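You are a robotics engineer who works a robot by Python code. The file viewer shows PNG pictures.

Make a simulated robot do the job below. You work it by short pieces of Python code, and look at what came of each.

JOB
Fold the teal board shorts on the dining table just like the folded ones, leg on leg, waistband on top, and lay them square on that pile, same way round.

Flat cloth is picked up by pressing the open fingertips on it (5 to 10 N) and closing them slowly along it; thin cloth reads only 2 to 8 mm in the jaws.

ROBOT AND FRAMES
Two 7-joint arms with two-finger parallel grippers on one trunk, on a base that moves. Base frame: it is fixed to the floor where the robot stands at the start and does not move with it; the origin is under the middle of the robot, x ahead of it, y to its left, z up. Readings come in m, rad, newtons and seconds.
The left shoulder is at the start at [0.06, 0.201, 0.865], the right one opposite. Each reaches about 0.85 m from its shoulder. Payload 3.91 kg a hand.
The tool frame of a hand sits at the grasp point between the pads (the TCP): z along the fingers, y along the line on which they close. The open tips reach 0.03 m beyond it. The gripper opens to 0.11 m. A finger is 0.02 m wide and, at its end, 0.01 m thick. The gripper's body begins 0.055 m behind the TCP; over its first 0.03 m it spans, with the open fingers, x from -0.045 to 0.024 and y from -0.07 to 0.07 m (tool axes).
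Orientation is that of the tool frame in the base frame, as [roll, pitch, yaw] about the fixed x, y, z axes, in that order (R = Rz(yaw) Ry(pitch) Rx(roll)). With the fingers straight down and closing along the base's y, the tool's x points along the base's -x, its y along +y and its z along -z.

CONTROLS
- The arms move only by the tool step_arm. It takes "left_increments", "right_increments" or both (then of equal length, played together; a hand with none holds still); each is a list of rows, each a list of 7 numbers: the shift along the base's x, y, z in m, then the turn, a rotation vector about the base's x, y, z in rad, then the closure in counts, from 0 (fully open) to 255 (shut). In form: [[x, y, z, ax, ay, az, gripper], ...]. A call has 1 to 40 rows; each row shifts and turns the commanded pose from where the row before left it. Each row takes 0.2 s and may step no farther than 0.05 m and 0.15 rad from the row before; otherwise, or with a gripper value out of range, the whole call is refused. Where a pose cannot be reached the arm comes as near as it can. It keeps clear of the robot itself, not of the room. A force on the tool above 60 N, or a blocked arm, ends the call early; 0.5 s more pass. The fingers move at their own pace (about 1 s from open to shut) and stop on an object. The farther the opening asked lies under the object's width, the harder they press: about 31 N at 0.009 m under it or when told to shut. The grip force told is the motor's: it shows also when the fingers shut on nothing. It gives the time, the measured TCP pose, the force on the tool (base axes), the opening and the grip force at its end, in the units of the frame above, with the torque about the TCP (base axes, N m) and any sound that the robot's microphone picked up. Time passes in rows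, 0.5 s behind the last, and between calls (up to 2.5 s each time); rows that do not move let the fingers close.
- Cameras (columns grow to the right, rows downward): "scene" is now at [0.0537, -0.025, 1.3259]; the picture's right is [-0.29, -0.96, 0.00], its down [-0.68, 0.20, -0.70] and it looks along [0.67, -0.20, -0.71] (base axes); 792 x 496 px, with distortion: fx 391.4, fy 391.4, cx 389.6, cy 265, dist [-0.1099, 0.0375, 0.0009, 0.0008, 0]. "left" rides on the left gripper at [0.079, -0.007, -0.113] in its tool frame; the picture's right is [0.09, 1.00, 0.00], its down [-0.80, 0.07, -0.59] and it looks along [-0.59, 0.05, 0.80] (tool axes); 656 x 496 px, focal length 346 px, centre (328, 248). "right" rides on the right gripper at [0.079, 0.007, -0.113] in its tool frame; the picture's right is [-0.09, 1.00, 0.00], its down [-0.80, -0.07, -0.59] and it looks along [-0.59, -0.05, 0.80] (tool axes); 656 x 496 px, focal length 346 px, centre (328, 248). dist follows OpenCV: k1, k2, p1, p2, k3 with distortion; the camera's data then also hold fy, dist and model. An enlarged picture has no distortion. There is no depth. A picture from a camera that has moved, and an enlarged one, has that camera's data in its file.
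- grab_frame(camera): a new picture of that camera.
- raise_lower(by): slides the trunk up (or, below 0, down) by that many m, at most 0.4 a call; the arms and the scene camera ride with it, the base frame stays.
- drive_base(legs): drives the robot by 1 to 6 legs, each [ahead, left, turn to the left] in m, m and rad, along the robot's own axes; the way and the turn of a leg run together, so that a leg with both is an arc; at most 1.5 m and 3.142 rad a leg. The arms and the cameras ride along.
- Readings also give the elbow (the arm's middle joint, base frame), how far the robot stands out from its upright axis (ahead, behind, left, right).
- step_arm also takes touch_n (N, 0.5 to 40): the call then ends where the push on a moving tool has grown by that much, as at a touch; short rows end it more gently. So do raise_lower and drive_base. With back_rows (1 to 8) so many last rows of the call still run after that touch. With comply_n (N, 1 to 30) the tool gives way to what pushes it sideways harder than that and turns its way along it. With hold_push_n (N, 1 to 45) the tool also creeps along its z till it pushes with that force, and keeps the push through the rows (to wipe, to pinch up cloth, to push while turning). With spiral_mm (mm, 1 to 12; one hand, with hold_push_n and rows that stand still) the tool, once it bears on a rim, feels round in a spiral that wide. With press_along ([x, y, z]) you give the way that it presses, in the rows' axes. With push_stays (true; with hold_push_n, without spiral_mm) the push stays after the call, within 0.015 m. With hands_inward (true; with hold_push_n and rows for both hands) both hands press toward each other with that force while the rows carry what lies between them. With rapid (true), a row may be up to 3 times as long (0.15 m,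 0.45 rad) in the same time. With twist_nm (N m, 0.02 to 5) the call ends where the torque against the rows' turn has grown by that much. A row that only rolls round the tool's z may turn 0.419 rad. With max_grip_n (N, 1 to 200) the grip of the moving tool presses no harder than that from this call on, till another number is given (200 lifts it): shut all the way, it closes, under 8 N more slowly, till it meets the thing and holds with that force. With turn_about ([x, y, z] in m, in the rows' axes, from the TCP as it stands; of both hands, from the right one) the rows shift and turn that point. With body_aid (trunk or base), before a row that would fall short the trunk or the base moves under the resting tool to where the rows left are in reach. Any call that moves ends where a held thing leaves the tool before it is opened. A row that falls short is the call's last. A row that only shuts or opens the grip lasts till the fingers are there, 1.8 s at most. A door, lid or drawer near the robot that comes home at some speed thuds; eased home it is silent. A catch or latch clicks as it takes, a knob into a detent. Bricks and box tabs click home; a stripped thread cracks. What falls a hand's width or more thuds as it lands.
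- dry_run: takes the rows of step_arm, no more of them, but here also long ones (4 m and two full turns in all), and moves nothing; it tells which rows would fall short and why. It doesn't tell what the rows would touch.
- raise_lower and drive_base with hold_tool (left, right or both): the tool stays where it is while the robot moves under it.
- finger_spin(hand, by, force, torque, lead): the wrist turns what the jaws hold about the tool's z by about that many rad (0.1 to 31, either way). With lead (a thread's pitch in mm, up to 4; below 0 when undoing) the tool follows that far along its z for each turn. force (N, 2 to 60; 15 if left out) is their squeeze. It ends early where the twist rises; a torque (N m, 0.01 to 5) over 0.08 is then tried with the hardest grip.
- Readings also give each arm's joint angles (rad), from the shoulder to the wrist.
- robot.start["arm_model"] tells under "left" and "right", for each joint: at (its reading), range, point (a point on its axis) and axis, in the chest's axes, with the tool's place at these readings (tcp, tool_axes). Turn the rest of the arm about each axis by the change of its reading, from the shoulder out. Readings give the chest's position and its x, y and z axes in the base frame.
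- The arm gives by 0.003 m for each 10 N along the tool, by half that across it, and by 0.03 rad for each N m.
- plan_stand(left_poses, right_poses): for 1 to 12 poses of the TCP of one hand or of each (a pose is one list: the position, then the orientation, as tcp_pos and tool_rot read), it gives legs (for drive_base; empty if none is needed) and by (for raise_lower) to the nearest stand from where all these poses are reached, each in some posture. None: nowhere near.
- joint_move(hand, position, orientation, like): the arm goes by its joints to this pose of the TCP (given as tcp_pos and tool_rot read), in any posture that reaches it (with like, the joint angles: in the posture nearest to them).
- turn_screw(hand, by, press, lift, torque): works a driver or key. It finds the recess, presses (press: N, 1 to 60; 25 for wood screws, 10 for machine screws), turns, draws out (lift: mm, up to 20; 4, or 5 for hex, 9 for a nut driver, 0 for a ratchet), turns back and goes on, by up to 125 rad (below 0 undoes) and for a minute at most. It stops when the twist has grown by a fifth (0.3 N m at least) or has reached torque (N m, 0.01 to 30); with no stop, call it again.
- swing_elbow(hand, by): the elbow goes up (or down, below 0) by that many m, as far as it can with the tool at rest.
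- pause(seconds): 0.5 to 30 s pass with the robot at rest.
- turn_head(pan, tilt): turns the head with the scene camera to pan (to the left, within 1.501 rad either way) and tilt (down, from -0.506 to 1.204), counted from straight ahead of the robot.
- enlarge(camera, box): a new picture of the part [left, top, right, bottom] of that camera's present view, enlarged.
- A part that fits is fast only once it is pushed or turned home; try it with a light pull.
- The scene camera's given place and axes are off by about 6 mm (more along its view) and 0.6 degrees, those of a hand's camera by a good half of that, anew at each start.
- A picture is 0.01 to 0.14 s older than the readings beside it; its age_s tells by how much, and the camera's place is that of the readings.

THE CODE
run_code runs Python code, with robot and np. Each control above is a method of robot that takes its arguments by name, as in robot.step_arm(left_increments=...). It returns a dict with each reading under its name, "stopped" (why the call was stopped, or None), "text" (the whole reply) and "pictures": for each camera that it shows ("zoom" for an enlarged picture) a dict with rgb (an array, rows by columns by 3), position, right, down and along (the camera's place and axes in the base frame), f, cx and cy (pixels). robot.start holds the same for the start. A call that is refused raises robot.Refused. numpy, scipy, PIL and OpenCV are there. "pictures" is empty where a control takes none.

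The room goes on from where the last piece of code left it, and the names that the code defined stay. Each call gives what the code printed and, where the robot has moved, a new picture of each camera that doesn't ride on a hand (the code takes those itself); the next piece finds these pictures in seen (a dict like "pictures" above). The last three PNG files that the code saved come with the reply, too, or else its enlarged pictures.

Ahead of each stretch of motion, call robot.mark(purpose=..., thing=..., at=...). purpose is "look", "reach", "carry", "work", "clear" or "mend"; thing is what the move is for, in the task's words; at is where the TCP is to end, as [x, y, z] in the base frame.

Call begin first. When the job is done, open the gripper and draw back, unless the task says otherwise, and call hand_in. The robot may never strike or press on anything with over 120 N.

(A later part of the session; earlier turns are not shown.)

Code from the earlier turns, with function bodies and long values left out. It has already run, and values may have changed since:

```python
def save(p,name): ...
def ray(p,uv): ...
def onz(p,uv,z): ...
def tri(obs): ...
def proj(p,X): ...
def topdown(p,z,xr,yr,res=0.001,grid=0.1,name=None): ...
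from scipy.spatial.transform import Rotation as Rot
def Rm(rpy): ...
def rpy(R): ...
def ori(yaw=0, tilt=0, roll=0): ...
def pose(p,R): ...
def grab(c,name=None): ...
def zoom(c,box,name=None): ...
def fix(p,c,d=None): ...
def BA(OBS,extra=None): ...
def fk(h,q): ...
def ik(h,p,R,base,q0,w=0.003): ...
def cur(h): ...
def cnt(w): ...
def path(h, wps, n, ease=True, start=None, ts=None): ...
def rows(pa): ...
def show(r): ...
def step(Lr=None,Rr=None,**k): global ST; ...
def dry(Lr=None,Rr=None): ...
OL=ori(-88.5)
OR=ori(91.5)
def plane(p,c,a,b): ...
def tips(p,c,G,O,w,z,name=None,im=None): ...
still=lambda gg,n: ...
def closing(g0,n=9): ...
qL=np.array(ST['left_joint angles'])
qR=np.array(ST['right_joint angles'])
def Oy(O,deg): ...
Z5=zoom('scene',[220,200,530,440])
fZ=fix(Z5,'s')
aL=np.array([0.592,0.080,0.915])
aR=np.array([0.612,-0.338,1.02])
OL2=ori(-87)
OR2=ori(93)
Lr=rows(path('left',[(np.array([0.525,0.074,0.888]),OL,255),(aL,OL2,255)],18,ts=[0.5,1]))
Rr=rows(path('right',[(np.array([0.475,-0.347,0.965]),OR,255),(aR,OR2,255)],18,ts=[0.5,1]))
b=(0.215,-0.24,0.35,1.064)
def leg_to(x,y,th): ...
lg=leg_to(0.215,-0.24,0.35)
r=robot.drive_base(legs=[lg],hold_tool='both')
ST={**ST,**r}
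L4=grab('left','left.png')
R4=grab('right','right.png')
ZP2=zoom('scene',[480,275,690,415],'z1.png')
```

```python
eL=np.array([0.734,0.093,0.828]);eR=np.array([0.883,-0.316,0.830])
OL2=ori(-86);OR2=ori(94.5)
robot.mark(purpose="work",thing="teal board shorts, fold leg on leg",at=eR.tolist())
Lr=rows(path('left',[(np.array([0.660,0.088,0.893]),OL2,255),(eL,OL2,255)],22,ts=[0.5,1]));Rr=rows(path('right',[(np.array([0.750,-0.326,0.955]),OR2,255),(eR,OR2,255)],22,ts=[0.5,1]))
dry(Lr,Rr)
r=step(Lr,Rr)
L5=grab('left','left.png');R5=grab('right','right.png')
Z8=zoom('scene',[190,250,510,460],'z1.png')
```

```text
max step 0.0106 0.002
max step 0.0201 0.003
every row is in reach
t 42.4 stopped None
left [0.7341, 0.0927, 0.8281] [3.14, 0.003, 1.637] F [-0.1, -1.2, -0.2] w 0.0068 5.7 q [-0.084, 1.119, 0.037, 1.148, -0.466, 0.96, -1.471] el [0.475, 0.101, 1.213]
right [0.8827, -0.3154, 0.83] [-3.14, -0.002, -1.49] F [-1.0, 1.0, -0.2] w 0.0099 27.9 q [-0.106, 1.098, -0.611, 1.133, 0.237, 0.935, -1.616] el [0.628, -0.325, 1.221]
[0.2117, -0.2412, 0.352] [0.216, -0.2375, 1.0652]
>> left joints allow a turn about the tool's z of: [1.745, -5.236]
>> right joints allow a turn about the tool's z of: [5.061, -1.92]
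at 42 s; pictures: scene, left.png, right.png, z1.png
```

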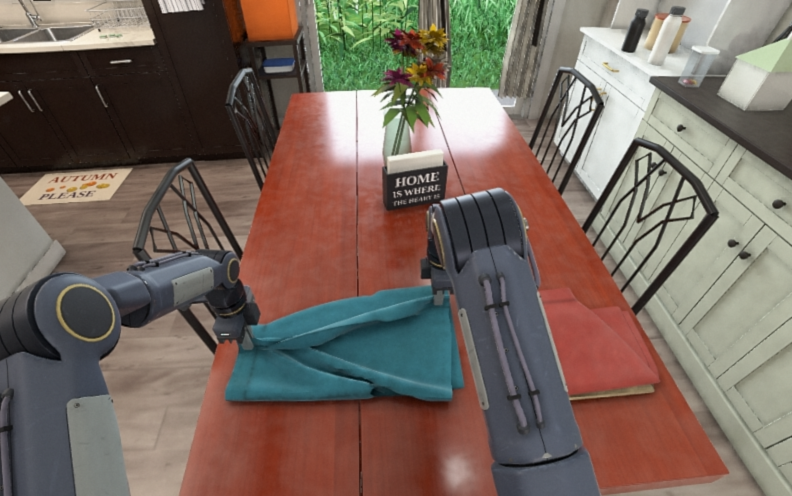

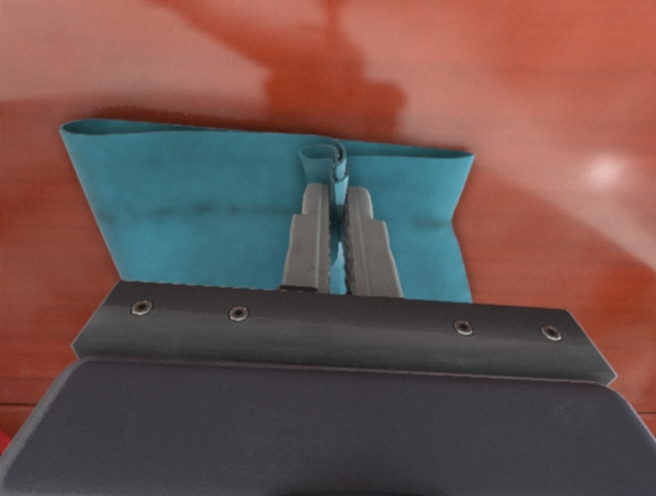

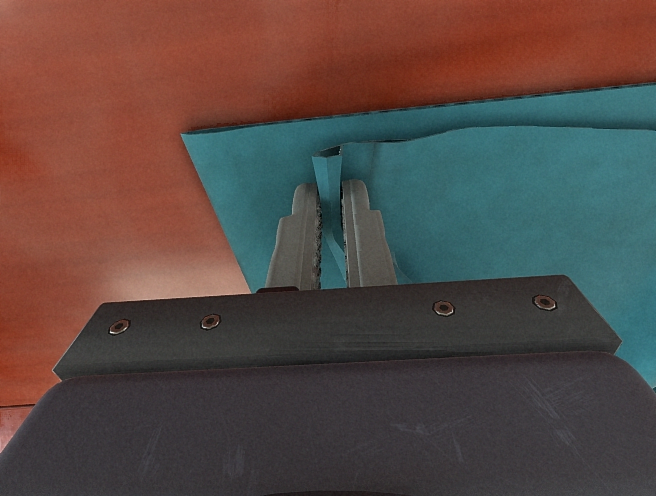

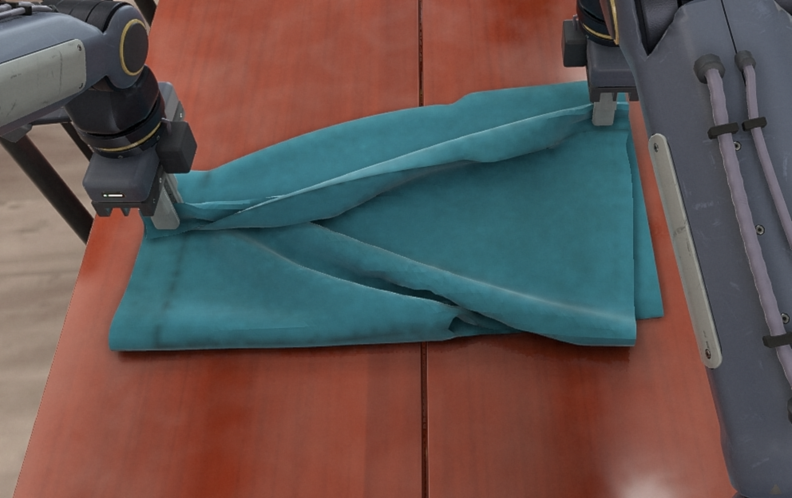

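```python
topdown(fix(Z8,'s'),0.785,(0.5,1.02),(-0.45,0.2),res=0.0006,grid=0.05,name='top.png')
zoom('right',[170,80,490,320],'z1.png')
zoom('scene',[290,290,480,410],'z2.png')
```

```text
at 42 s; pictures: top.png, z1.png, z2.png
```

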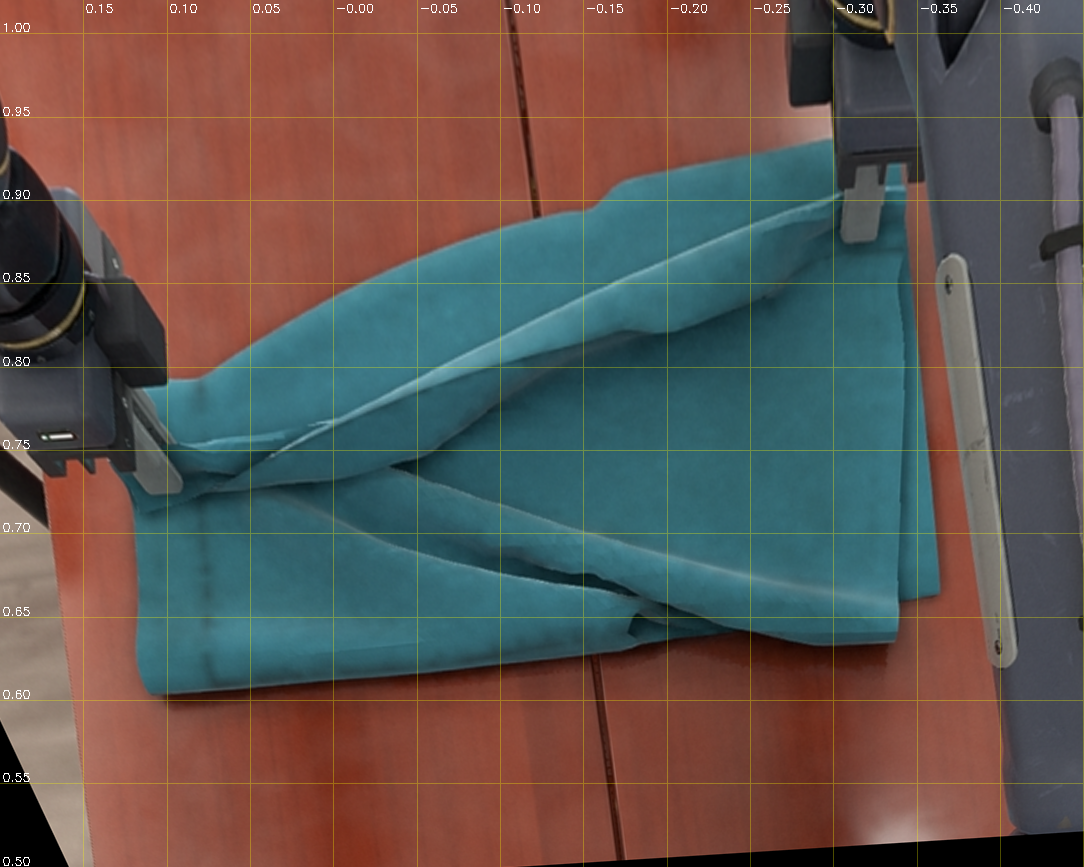

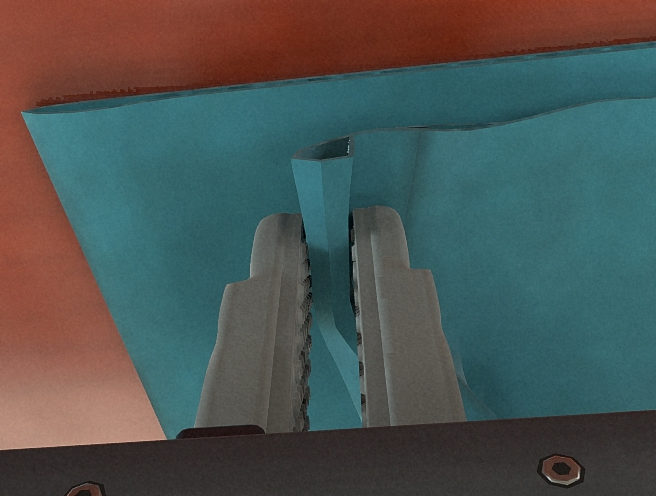

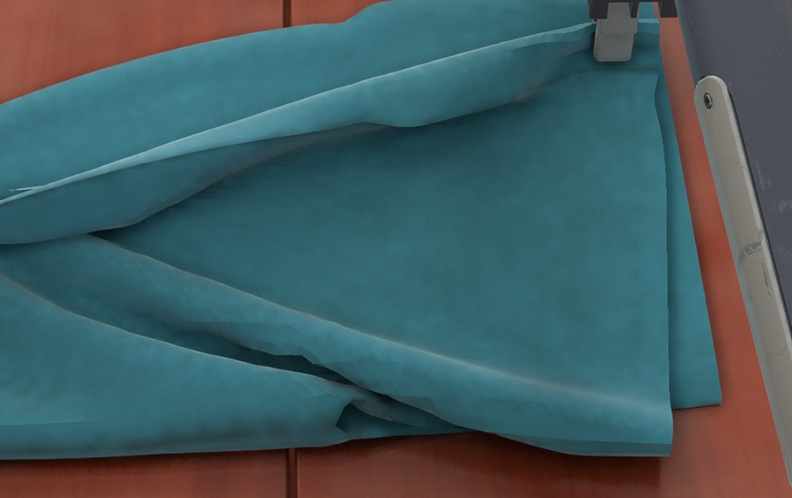

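```python
fR=fix(R5,'r');fL=fix(L5,'l')
print('lower hem corner',onz(fR,(181,134),0.782),'lower hem',onz(fR,(400,111),0.779),onz(fR,(640,85),0.779))
for z in (0.785,0.795,0.80): print(z,'top hem',onz(fR,(372,142),z),onz(fR,(480,127),z),onz(fR,(640,129),z))
print('apex',onz(fR,(313,156),0.822))
print('lower waist corner',onz(fL,(475,154),0.782),'fold',onz(fL,(62,125),0.785),'top seam',onz(fL,(300,152),0.80))
# finger tips in the hand pictures, to check the tool length
for h,p,c in [('left',L5,'l'),('right',R5,'r')]:
    P0,R0c=cur(h)
    for dz in (0.026,0.03):
        print(h,dz,proj(fix(p,c),np.array([P0+R0c@[0.01,s*(ST[h+'_gripper_width']/2+0.005),dz] for s in (-1,1)]))[0].ravel())
print(tri([(fix(Z8,'s'),(663,317)),(fix(R4,'r'),(259,61)),(fix(Z5,'s'),(549,160))]))
```

```text
lower hem corner [ 0.9518 -0.3414  0.782 ] lower hem [ 0.85   -0.3503  0.779 ] [ 0.7468 -0.3605  0.779 ]
0.785 top hem [ 0.8626 -0.3381  0.785 ] [ 0.8143 -0.3447  0.785 ] [ 0.7421 -0.3433  0.785 ]
0.795 top hem [ 0.8638 -0.3416  0.795 ] [ 0.8186 -0.3478  0.795 ] [ 0.7509 -0.3465  0.795 ]
0.8 top hem [ 0.8644 -0.3434  0.8   ] [ 0.8207 -0.3493  0.8   ] [ 0.7553 -0.3481  0.8   ]
apex [ 0.8881 -0.346   0.822 ]
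lower waist corner [0.8004 0.1209 0.782 ] fold [0.6102 0.1064 0.785 ] top seam [0.7177 0.1162 0.8   ]
left 0.026 [312.8397 186.4315 350.1675 189.4323]
left 0.03 [313.1875 182.4789 349.7568 185.4387]
right 0.026 [304.3219 187.2483 349.1709 183.6957]
right 0.03 [304.8515 183.2575 348.776  179.7495]
(array([ 0.6708, -0.366 ,  0.775 ]), [0.0026298935968540153, 0.0010478235810925792, 0.0017536950065502883])
at 42 s; pictures: none, as the robot has not moved
```

```python
robot.mark(purpose="clear",thing="teal board shorts, let go of the folded leg",at=[0.885,-0.316,0.821])
g2=cnt(0.056)
pL,_=cur('left');pR,_=cur('right')
Lr=rows(path('left',[(pL+[0.002,0,-0.007],OL2,255)],2))+[[0,0,0,0,0,0,g2]]
Rr=rows(path('right',[(pR+[0.002,-0.001,-0.008],OR2,255)],2))+[[0,0,0,0,0,0,g2]]
r=step(Lr,Rr)
L6=grab('left','left.png');R6=grab('right','right.png')
Z9=zoom('scene',[200,265,490,445],'z1.png')
```

```text
max step 0.0036 0.002
max step 0.0042 0.002
t 43.6 stopped None
left [0.7359, 0.0934, 0.8203] [-3.14, -0.002, 1.646] F [0.3, -0.3, 0.0] w 0.0566 0.0 q [-0.084, 1.14, 0.03, 1.133, -0.468, 0.956, -1.464] el [0.478, 0.1, 1.207]
right [0.8849, -0.3164, 0.822] [3.14, -0.002, -1.492] F [-0.2, 0.0, 0.1] w 0.0562 0.0 q [-0.091, 1.115, -0.604, 1.115, 0.237, 0.934, -1.616] el [0.631, -0.325, 1.214]
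[0.2118, -0.2412, 0.352] [0.2162, -0.2375, 1.0652]
>> left joints allow a turn about the tool's z of: [1.745, -5.236]
>> right joints allow a turn about the tool's z of: [5.061, -1.92]
at 44 s; pictures: scene, left.png, right.png, z1.png
```

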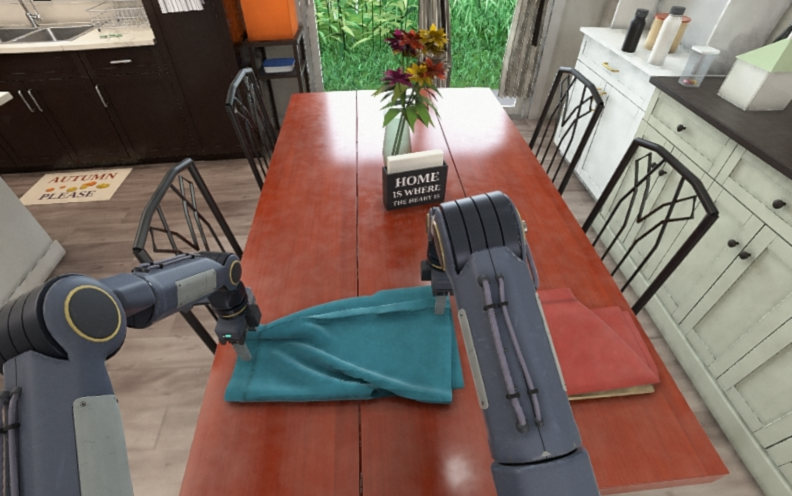

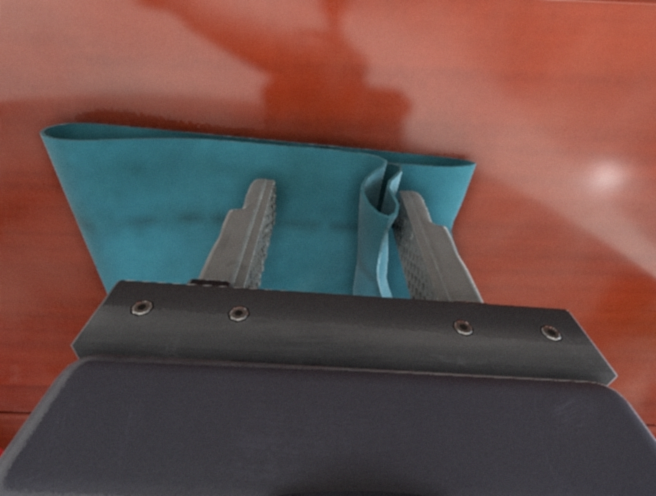

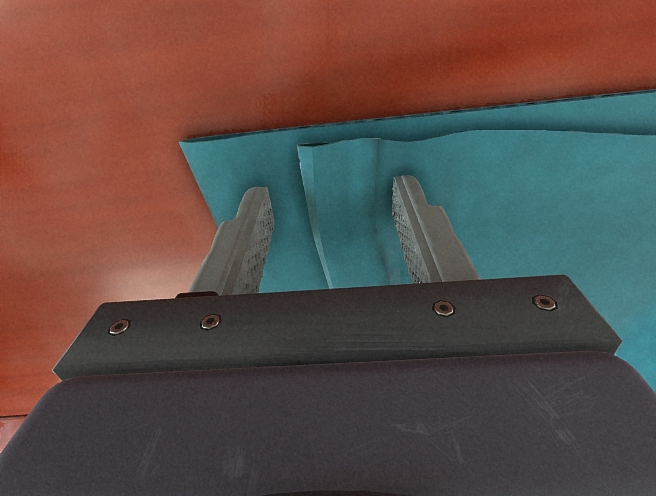

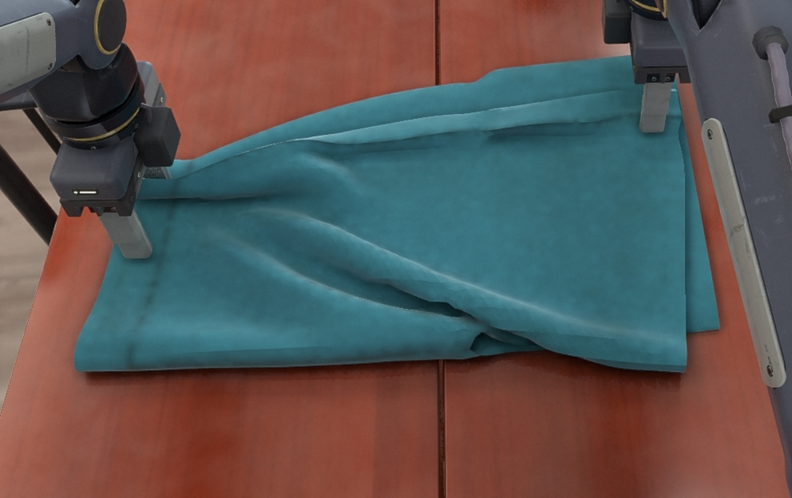

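```python
topdown(fix(Z9,'s'),0.785,(0.5,1.02),(-0.45,0.2),res=0.0006,grid=0.05,name='top.png')
pL,_=cur('left');pR,_=cur('right')
OL3=ori(5);OR3=ori(183)
hL=np.array([0.645,-0.138,0.86]);hR=np.array([0.825,-0.20,0.865])
g3=cnt(0.06);g4=cnt(0.095)
Lr=rows(path('left',[(pL+[0.028,0,0.028],OL2,g2),(np.array([0.745,0.05,0.895]),ori(-65),g2),(np.array([0.665,-0.10,0.885]),ori(-8),g3),(hL,OL3,g3)],22,ts=[0.18,0.38,0.82,1]))
Rr=rows(path('right',[(pR+[0.003,0,0.04],OR2,g2),(np.array([0.86,-0.265,0.885]),ori(138),g4),(hR,OR3,g4)],22,ts=[0.2,0.6,1]))
dry(Lr,Rr)
b=(0.2118,-0.2412,0.352,1.065)
print(ik('right',hR,OR3,b,np.array(ST['right_joint angles'])+[0,0,0,0,0,0,-1.2]))
print(ik('right',[0.89,-0.13,0.81],OR3,b,np.array(ST['right_joint angles'])+[0,0,0,0,0,0,-1.2]))
print(ik('left',hL,OL3,b,np.array(ST['left_joint angles'])+[0,0,0,0,0,0,1.5]))
```

```text
max step 0.0257 0.135
max step 0.0119 0.113
every row is in reach
(array([-0.3429,  1.068 , -0.5454,  1.2251,  0.1516,  0.9445, -2.8791]), np.float64(9.777466085753051e-06), np.float64(2.3192279416191483e-05), array([ 0.5847, -0.2784,  1.2529]))
(array([-0.2255,  1.4479, -0.5454,  0.5844,  0.2097,  1.1915, -2.7889]), np.float64(7.433632134109687e-05), np.float64(0.0001948037744125064), array([ 0.6236, -0.2444,  1.1305]))
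(array([-0.5624,  1.0181, -0.009 ,  1.5701, -0.4104,  0.7885,  0.6177]), np.float64(3.443463465105148e-05), np.float64(0.00014097488188684335), array([ 0.4542, -0.0259,  1.2849]))
at 44 s; pictures: scene, top.png
```

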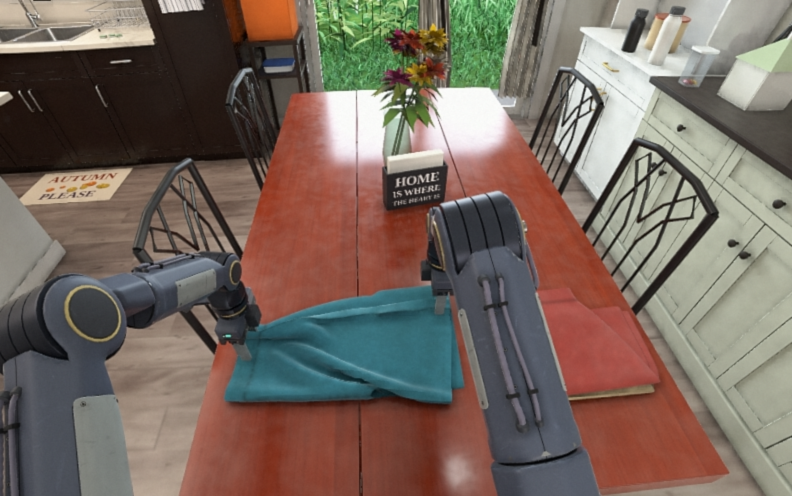

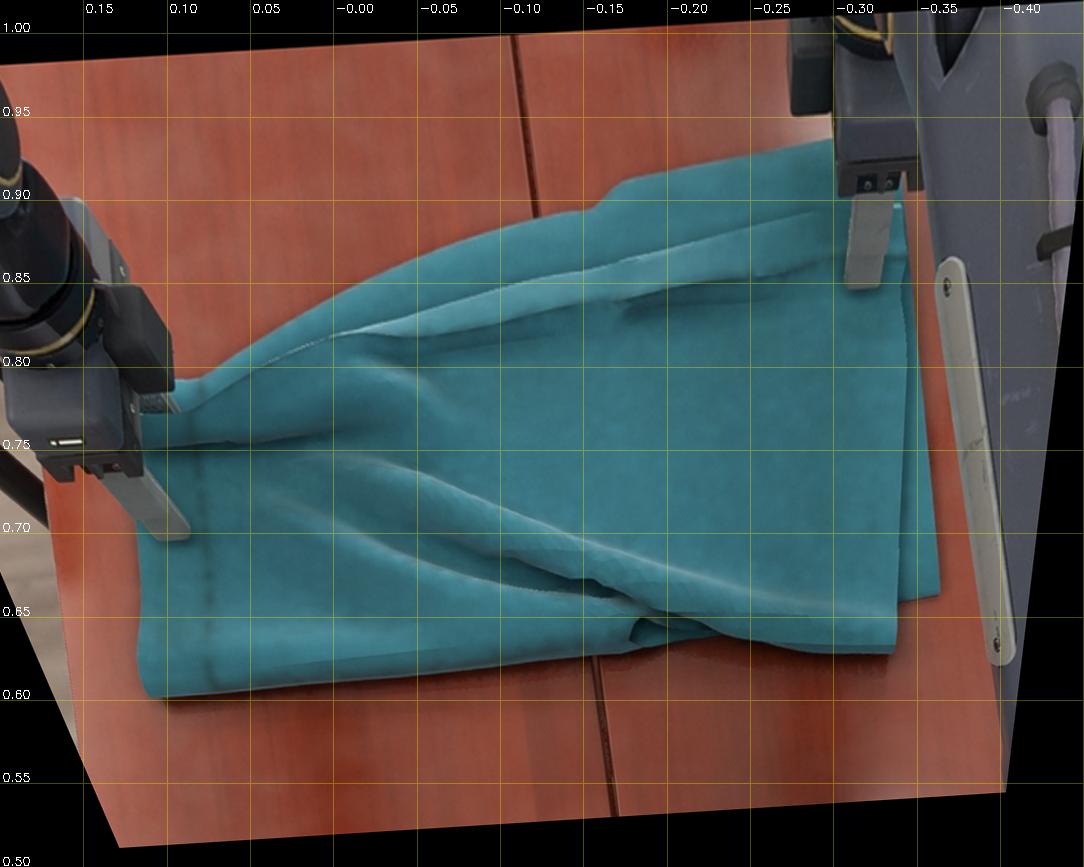

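```python
OR3=ori(185)
hL=np.array([0.640,-0.134,0.855]);hR=np.array([0.815,-0.20,0.855])
robot.mark(purpose="reach",thing="teal board shorts, centre fold and slack top ply",at=hR.tolist())
Lr=rows(path('left',[(pL+[0.028,0,0.028],OL2,g2),(np.array([0.745,0.05,0.895]),ori(-65),g2),(np.array([0.66,-0.10,0.88]),ori(-8),g3),(hL,OL3,g3)],22,ts=[0.18,0.38,0.82,1]))
Rr=rows(path('right',[(pR+[0.003,0,0.04],OR2,g2),(np.array([0.855,-0.265,0.88]),ori(138),g4),(hR,OR3,g4)],22,ts=[0.2,0.6,1]))
dry(Lr,Rr)
r=step(Lr,Rr)
L7=grab('left');R7=grab('right')
tips(L7,'l',hL,OL3,0.06,0.785,'left.png');tips(R7,'r',hR,OR3,0.095,0.785,'right.png')
Z10=zoom('scene',[200,265,490,445],'z1.png')
```

```text
max step 0.0264 0.135
max step 0.0123 0.117
every row is in reach
t 48.9 stopped None
left [0.6403, -0.1346, 0.8561] [-3.138, -0.003, -3.056] F [0.2, -0.2, 0.0] w 0.0597 0.1 q [-0.756, 1.03, -0.283, 1.607, -0.07, 0.721, 0.374] el [0.441, -0.075, 1.297]
right [0.8155, -0.2011, 0.8549] [3.14, 0.005, 0.084] F [-0.1, 0.3, 0.2] w 0.095 0.1 q [-0.211, 0.995, -0.281, 1.302, -0.15, 0.892, -2.723] el [0.602, -0.317, 1.258]
[0.2117, -0.2412, 0.352] [0.2158, -0.2381, 1.065]
>> left joints allow a turn about the tool's z of: [4.014, -3.316]
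>> right joints allow a turn about the tool's z of: [3.316, -0.698]
at 49 s; pictures: scene, left.png, right.png, z1.png
```

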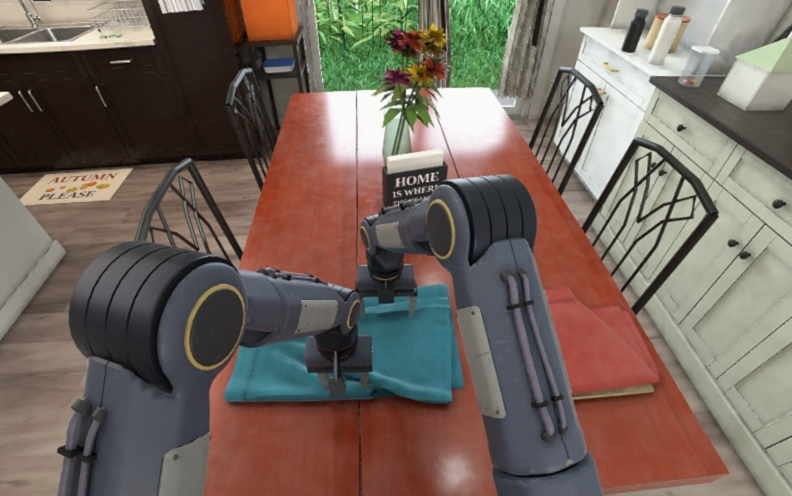

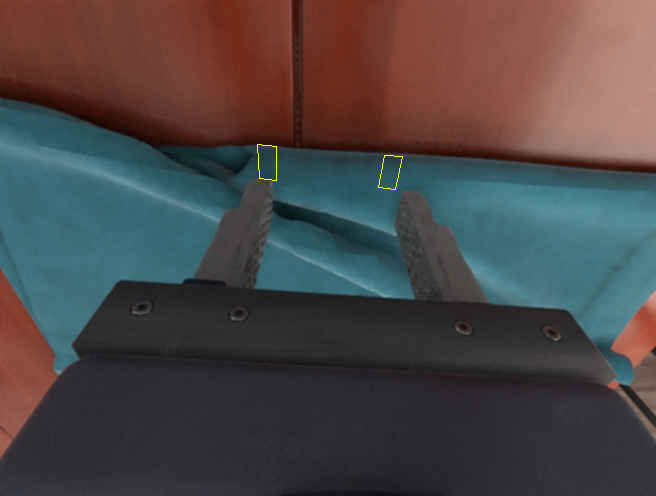

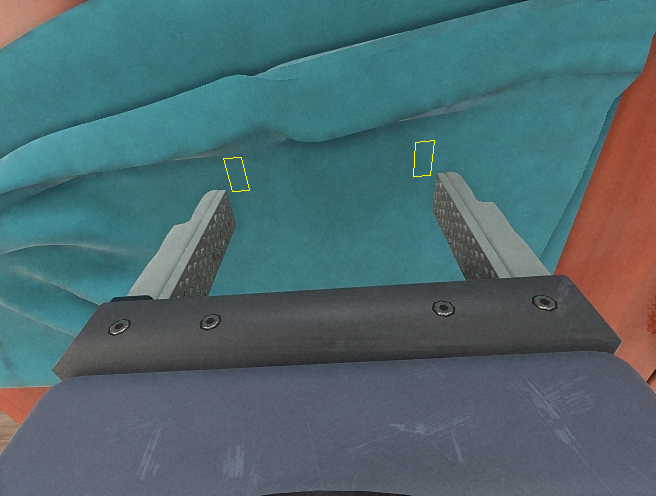

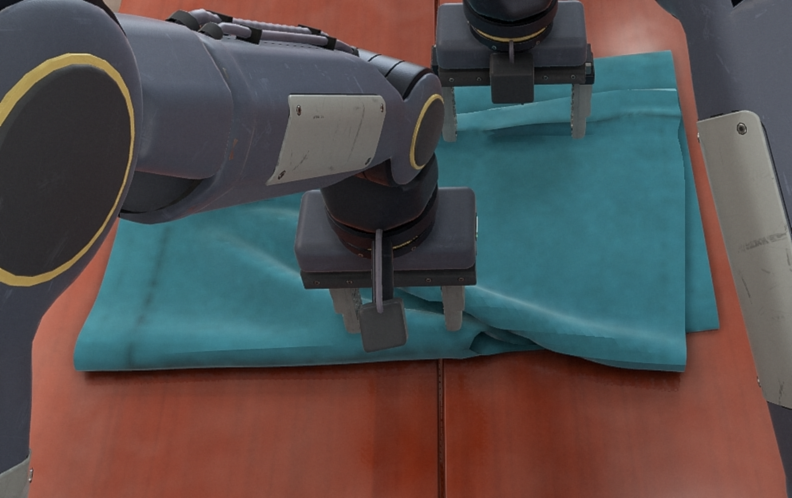

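```python
tL=np.array([0.642,-0.134,0.816]);tR=np.array([0.815,-0.20,0.817])
robot.mark(purpose="mend",thing="teal board shorts, smooth the slack top ply",at=[0.885,-0.186,0.812])
r=step(rows(path('left',[(tL,OL3,g3)],5)),rows(path('right',[(tR,OR3,g4)],5)))
r=step(still(g3,5),None,hold_push_n=6,push_stays=True)
r=step(None,still(g4,4),hold_push_n=2)
L7=grab('left','left.png');R7=grab('right','right.png')
```

```text
max step 0.0104 0.001
max step 0.0099 0.002
t 50.4 stopped None
left [0.6417, -0.1344, 0.816] [3.135, 0.002, -3.058] F [-0.1, -0.2, 0.5] w 0.0597 0.1 q [-0.737, 1.122, -0.283, 1.595, -0.073, 0.637, 0.379] el [0.46, -0.084, 1.273]
right [0.8148, -0.1993, 0.8167] [3.14, -0.002, 0.091] F [0.1, -0.4, 0.3] w 0.095 0.1 q [-0.194, 1.068, -0.286, 1.3, -0.141, 0.81, -2.73] el [0.613, -0.308, 1.238]
[0.2117, -0.2412, 0.352] [0.2157, -0.238, 1.065]
>> left joints allow a turn about the tool's z of: [4.014, -3.316]
>> right joints allow a turn about the tool's z of: [3.142, -0.698]
t 51.8 stopped None
left [0.6417, -0.134, 0.811] [3.138, 0.002, -3.058] F [-1.0, -0.4, 5.4] w 0.0597 0.1 q [-0.73, 1.133, -0.279, 1.593, -0.072, 0.627, 0.375] el [0.463, -0.083, 1.27]
right [0.8147, -0.1993, 0.8168] [3.14, -0.002, 0.091] F [0.2, -0.2, 0.2] w 0.095 0.0 q [-0.194, 1.068, -0.286, 1.299, -0.141, 0.81, -2.73] el [0.613, -0.308, 1.238]
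[0.2117, -0.2412, 0.352] [0.2155, -0.2381, 1.065]
>> left joints allow a turn about the tool's z of: [4.014, -3.316]
t 52.9 stopped None
left [0.6417, -0.1344, 0.8109] [3.138, 0.002, -3.058] F [-1.0, 0.0, 5.3] w 0.0597 0.0 q [-0.73, 1.134, -0.279, 1.593, -0.072, 0.627, 0.375] el [0.463, -0.084, 1.27]
right [0.8145, -0.1997, 0.8146] [3.14, -0.002, 0.091] F [0.0, 0.0, 0.2] w 0.095 0.0 q [-0.19, 1.072, -0.286, 1.3, -0.143, 0.806, -2.73] el [0.613, -0.308, 1.236]
[0.2117, -0.2412, 0.352] [0.2155, -0.238, 1.065]
>> right joints allow a turn about the tool's z of: [3.316, -0.698]
at 53 s; pictures: scene, left.png, right.png
```

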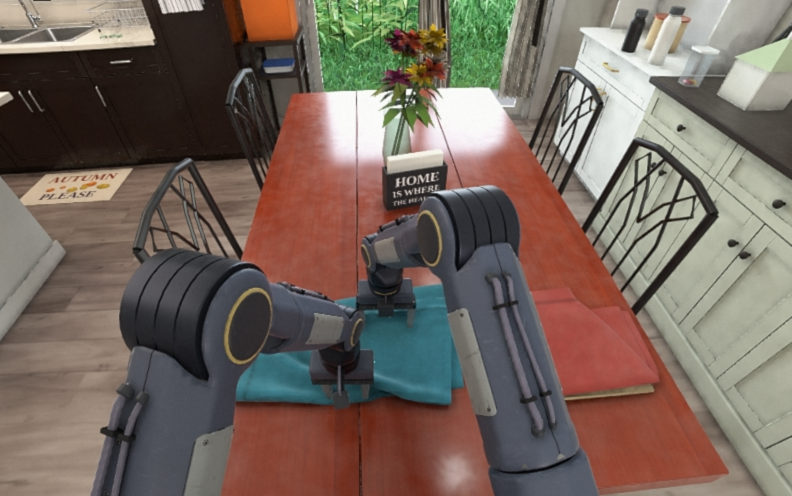

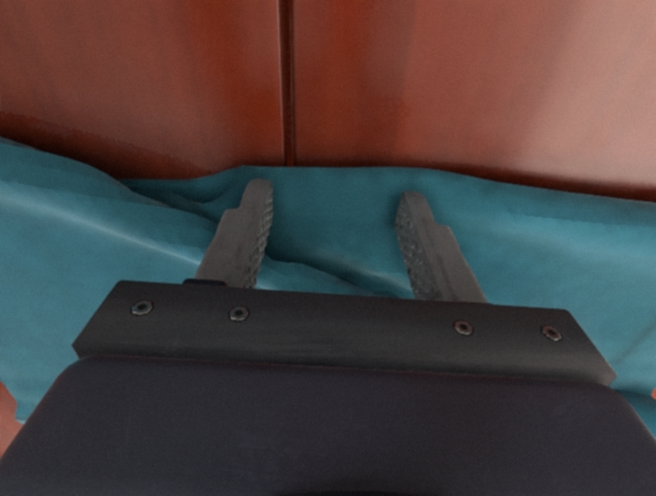

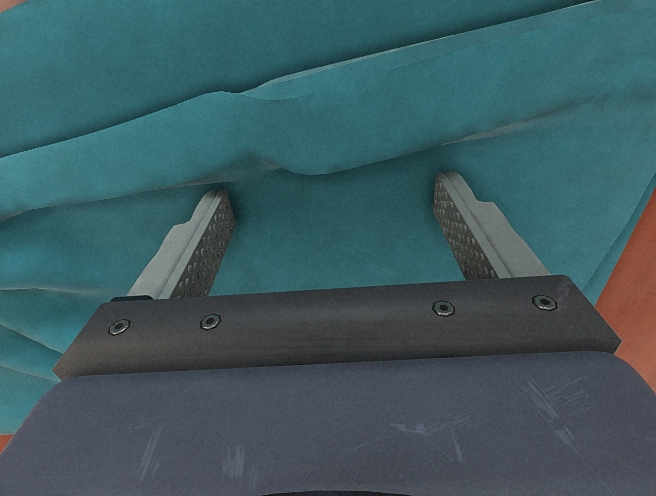

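```python
r=step(None,[[0,0,-0.0015,0,0,0,g4],[0,0,-0.0015,0,0,0,g4]]+still(g4,2))
if ST['right_wrist_force'][2]<1.0:
    r=step(None,still(g4,4),hold_push_n=2)
d=np.array([0.98,0.19,0])
r=step(None,[list(map(float,d*s))+[0,0,0.004,g4] for s in (0.003,0.005,0.006,0.006,0.006,0.004)],hold_push_n=2)
L7=grab('left','left.png');R7=grab('right','right.png')
Z10=zoom('scene',[200,265,490,445],'z1.png')
```

```text
t 53.8 stopped None
left [0.6417, -0.1344, 0.811] [3.138, 0.002, -3.058] F [-0.9, 0.3, 5.0] w 0.0597 0.0 q [-0.73, 1.134, -0.279, 1.593, -0.072, 0.627, 0.375] el [0.463, -0.084, 1.27]
right [0.8144, -0.1992, 0.8118] [3.14, -0.004, 0.091] F [0.1, -0.8, 1.2] w 0.095 0.0 q [-0.19, 1.079, -0.284, 1.299, -0.143, 0.801, -2.728] el [0.614, -0.307, 1.235]
[0.2117, -0.2412, 0.352] [0.2154, -0.2381, 1.065]
>> right joints allow a turn about the tool's z of: [3.316, -0.698]
t 55.5 stopped None
left [0.6417, -0.1345, 0.8109] [3.138, 0.002, -3.058] F [-0.6, 0.4, 5.1] w 0.0597 0.1 q [-0.73, 1.134, -0.279, 1.592, -0.072, 0.627, 0.375] el [0.463, -0.084, 1.269]
right [0.8439, -0.1935, 0.8114] [-3.141, 0.003, 0.11] F [-1.3, 0.0, 2.1] w 0.095 0.0 q [-0.147, 1.141, -0.26, 1.134, -0.145, 0.899, -2.77] el [0.626, -0.307, 1.213]
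[0.2117, -0.2412, 0.352] [0.2153, -0.2381, 1.065]
>> right joints allow a turn about the tool's z of: [3.665, -0.524]
at 56 s; pictures: scene, left.png, right.png, z1.png
```

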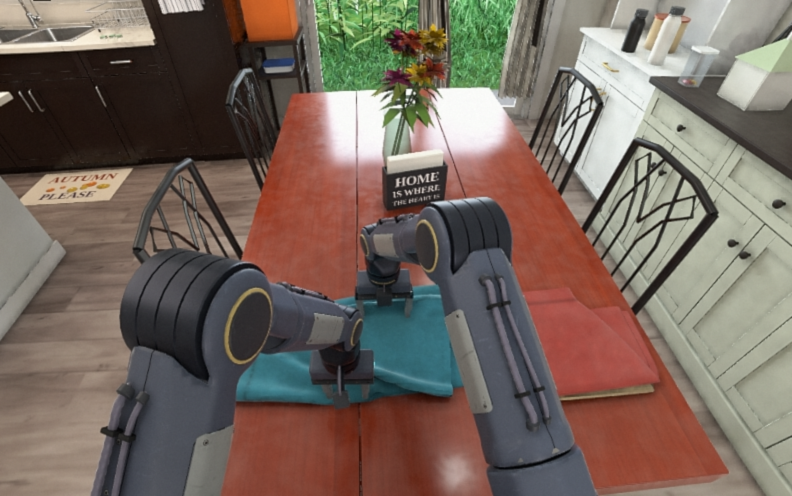

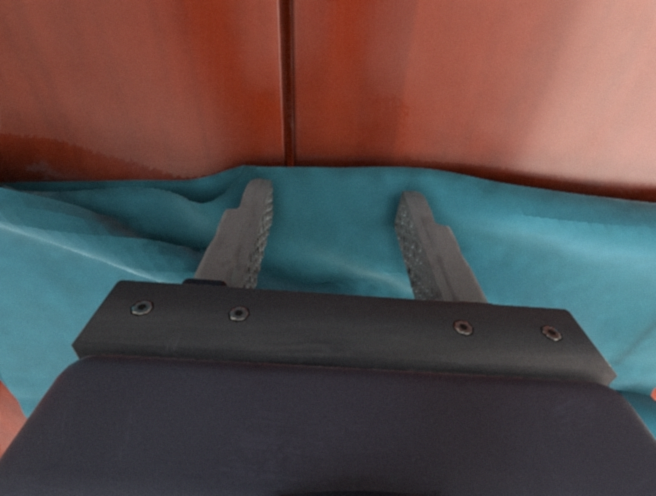

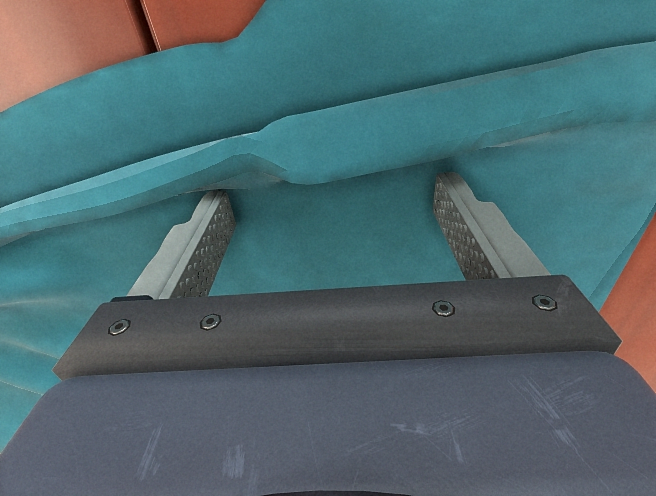

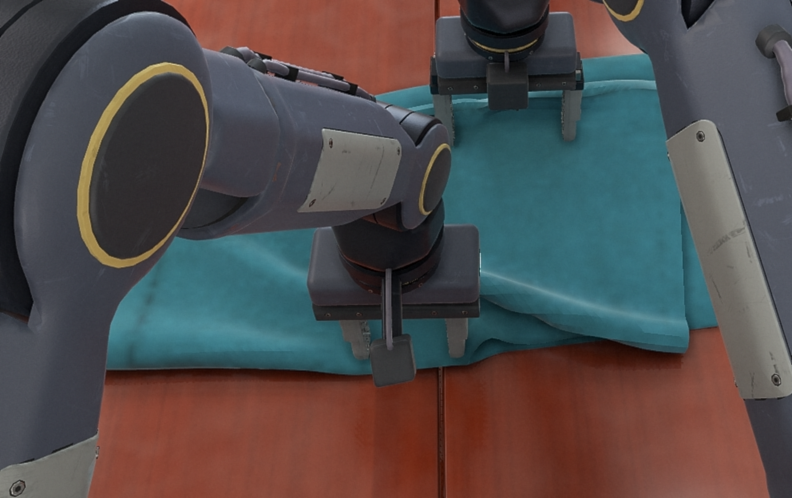

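```python
print('notch',onz(fix(R7,'r'),(240,37),0.782),onz(fix(R7,'r'),(0,114),0.782))
r=step(None,[list(map(float,d*s))+[0,0,0.004,g4] for s in (0.003,0.005,0.006,0.006,0.004)],hold_push_n=2)
L7=grab('left','left.png');R7=grab('right','right.png')
Z10=zoom('scene',[200,265,490,445],'z1.png')
```

```text
notch [ 0.9092 -0.1598  0.782 ] [ 0.8805 -0.0601  0.782 ]
t 57.1 stopped None
left [0.6417, -0.1345, 0.8108] [3.138, 0.002, -3.058] F [-0.9, 0.3, 5.6] w 0.0593 0.1 q [-0.73, 1.134, -0.279, 1.592, -0.072, 0.627, 0.375] el [0.463, -0.084, 1.269]
right [0.8677, -0.1894, 0.8115] [-3.14, 0.0, 0.129] F [-1.1, -0.3, 1.5] w 0.095 0.1 q [-0.117, 1.197, -0.243, 0.997, -0.15, 0.97, -2.805] el [0.635, -0.306, 1.194]
[0.2117, -0.2412, 0.352] [0.2154, -0.238, 1.065]
>> right joints allow a turn about the tool's z of: [4.189, -0.349]
at 57 s; pictures: scene, left.png, right.png, z1.png
```

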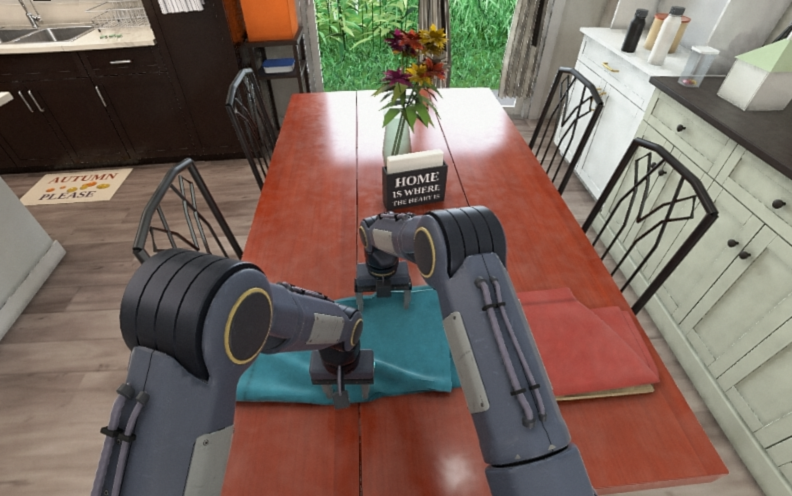

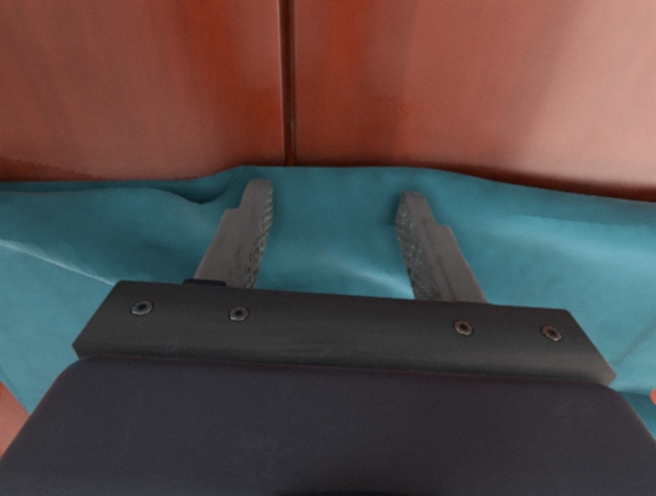

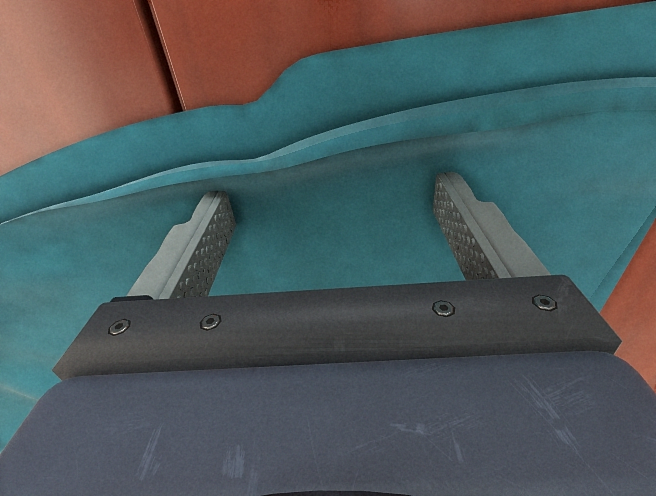

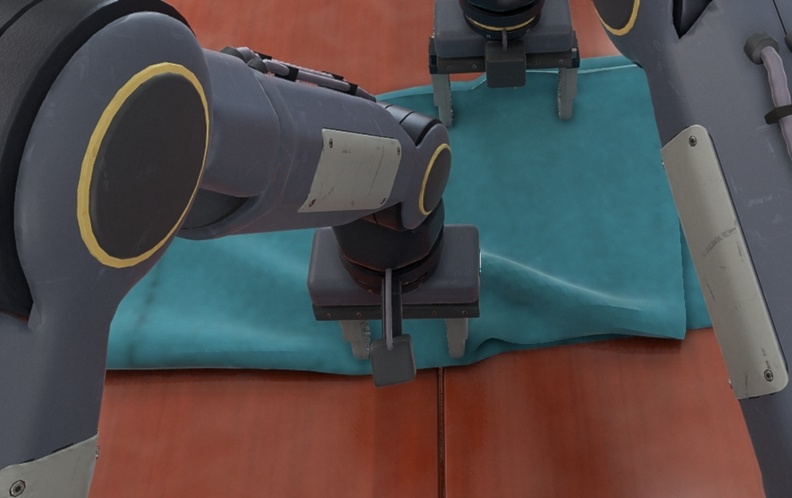

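```python
r=step(None,[list(map(float,d*s))+[0,0,0.0,g4] for s in (0.003,0.005,0.005,0.003)],hold_push_n=2)
L7=grab('left','left.png');R7=grab('right','right.png')
Z10=zoom('scene',[200,265,490,445],'z1.png')
```

```text
t 58.3 stopped None
left [0.6417, -0.1345, 0.8109] [3.138, 0.002, -3.058] F [-0.9, 0.6, 5.0] w 0.0597 0.0 q [-0.73, 1.134, -0.279, 1.592, -0.072, 0.627, 0.375] el [0.463, -0.084, 1.269]
right [0.8831, -0.1865, 0.8113] [-3.14, 0.0, 0.127] F [-1.5, 0.0, 2.1] w 0.095 0.2 q [-0.098, 1.241, -0.236, 0.894, -0.148, 1.026, -2.819] el [0.64, -0.304, 1.179]
[0.2117, -0.2412, 0.352] [0.2154, -0.238, 1.065]
>> right joints allow a turn about the tool's z of: [4.712, -0.349]
at 58 s; pictures: scene, left.png, right.png, z1.png
```

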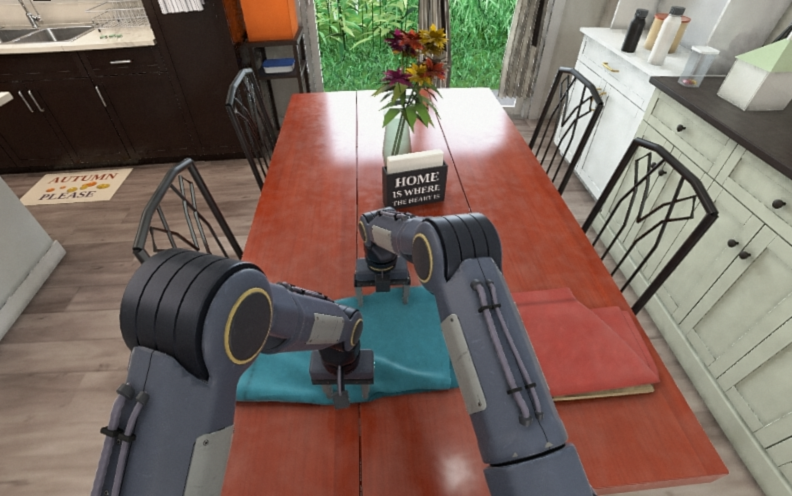

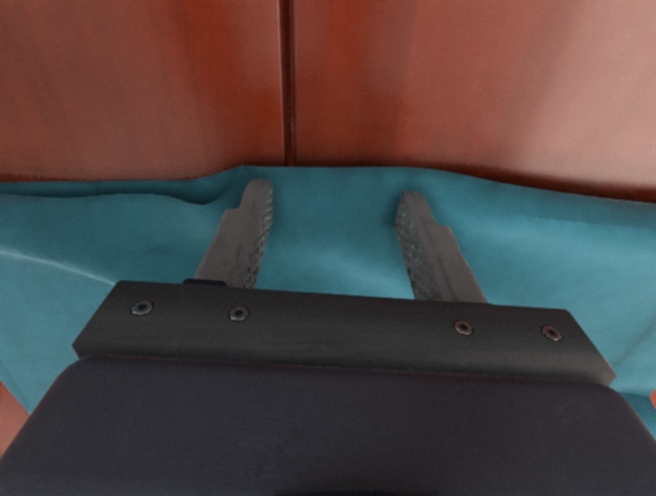

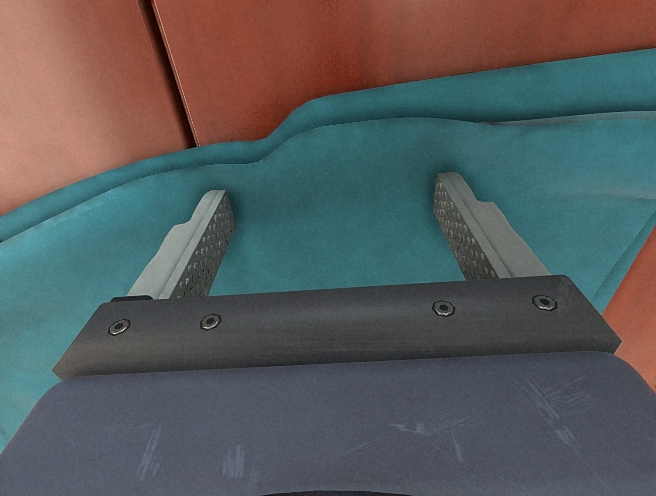

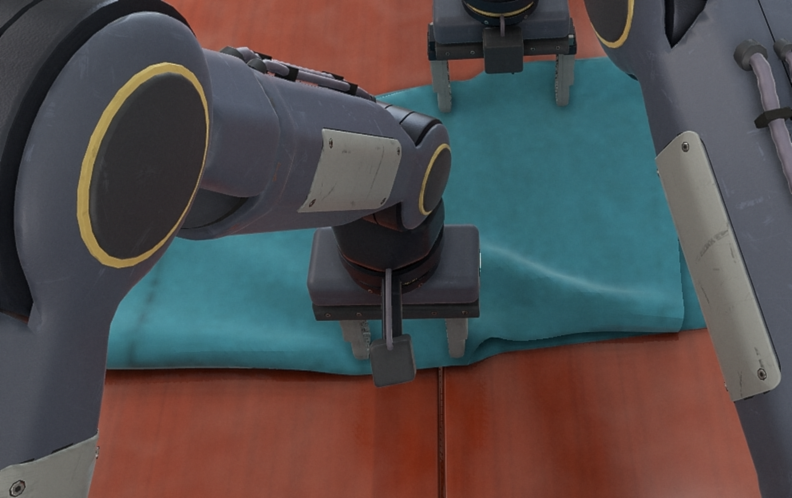

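```python
topdown(fix(Z10,'s'),0.783,(0.55,1.02),(-0.45,0.2),res=0.0006,grid=0.05,name='top.png')
topdown(fix(R7,'r'),0.783,(0.70,1.0),(-0.42,0.05),res=0.0005,grid=0.05,name='top2.png')
topdown(fix(L7,'l'),0.783,(0.58,0.88),(-0.42,0.15),res=0.0005,grid=0.05,name='top3.png')
```

```text
at 58 s; pictures: top.png, top2.png, top3.png
```

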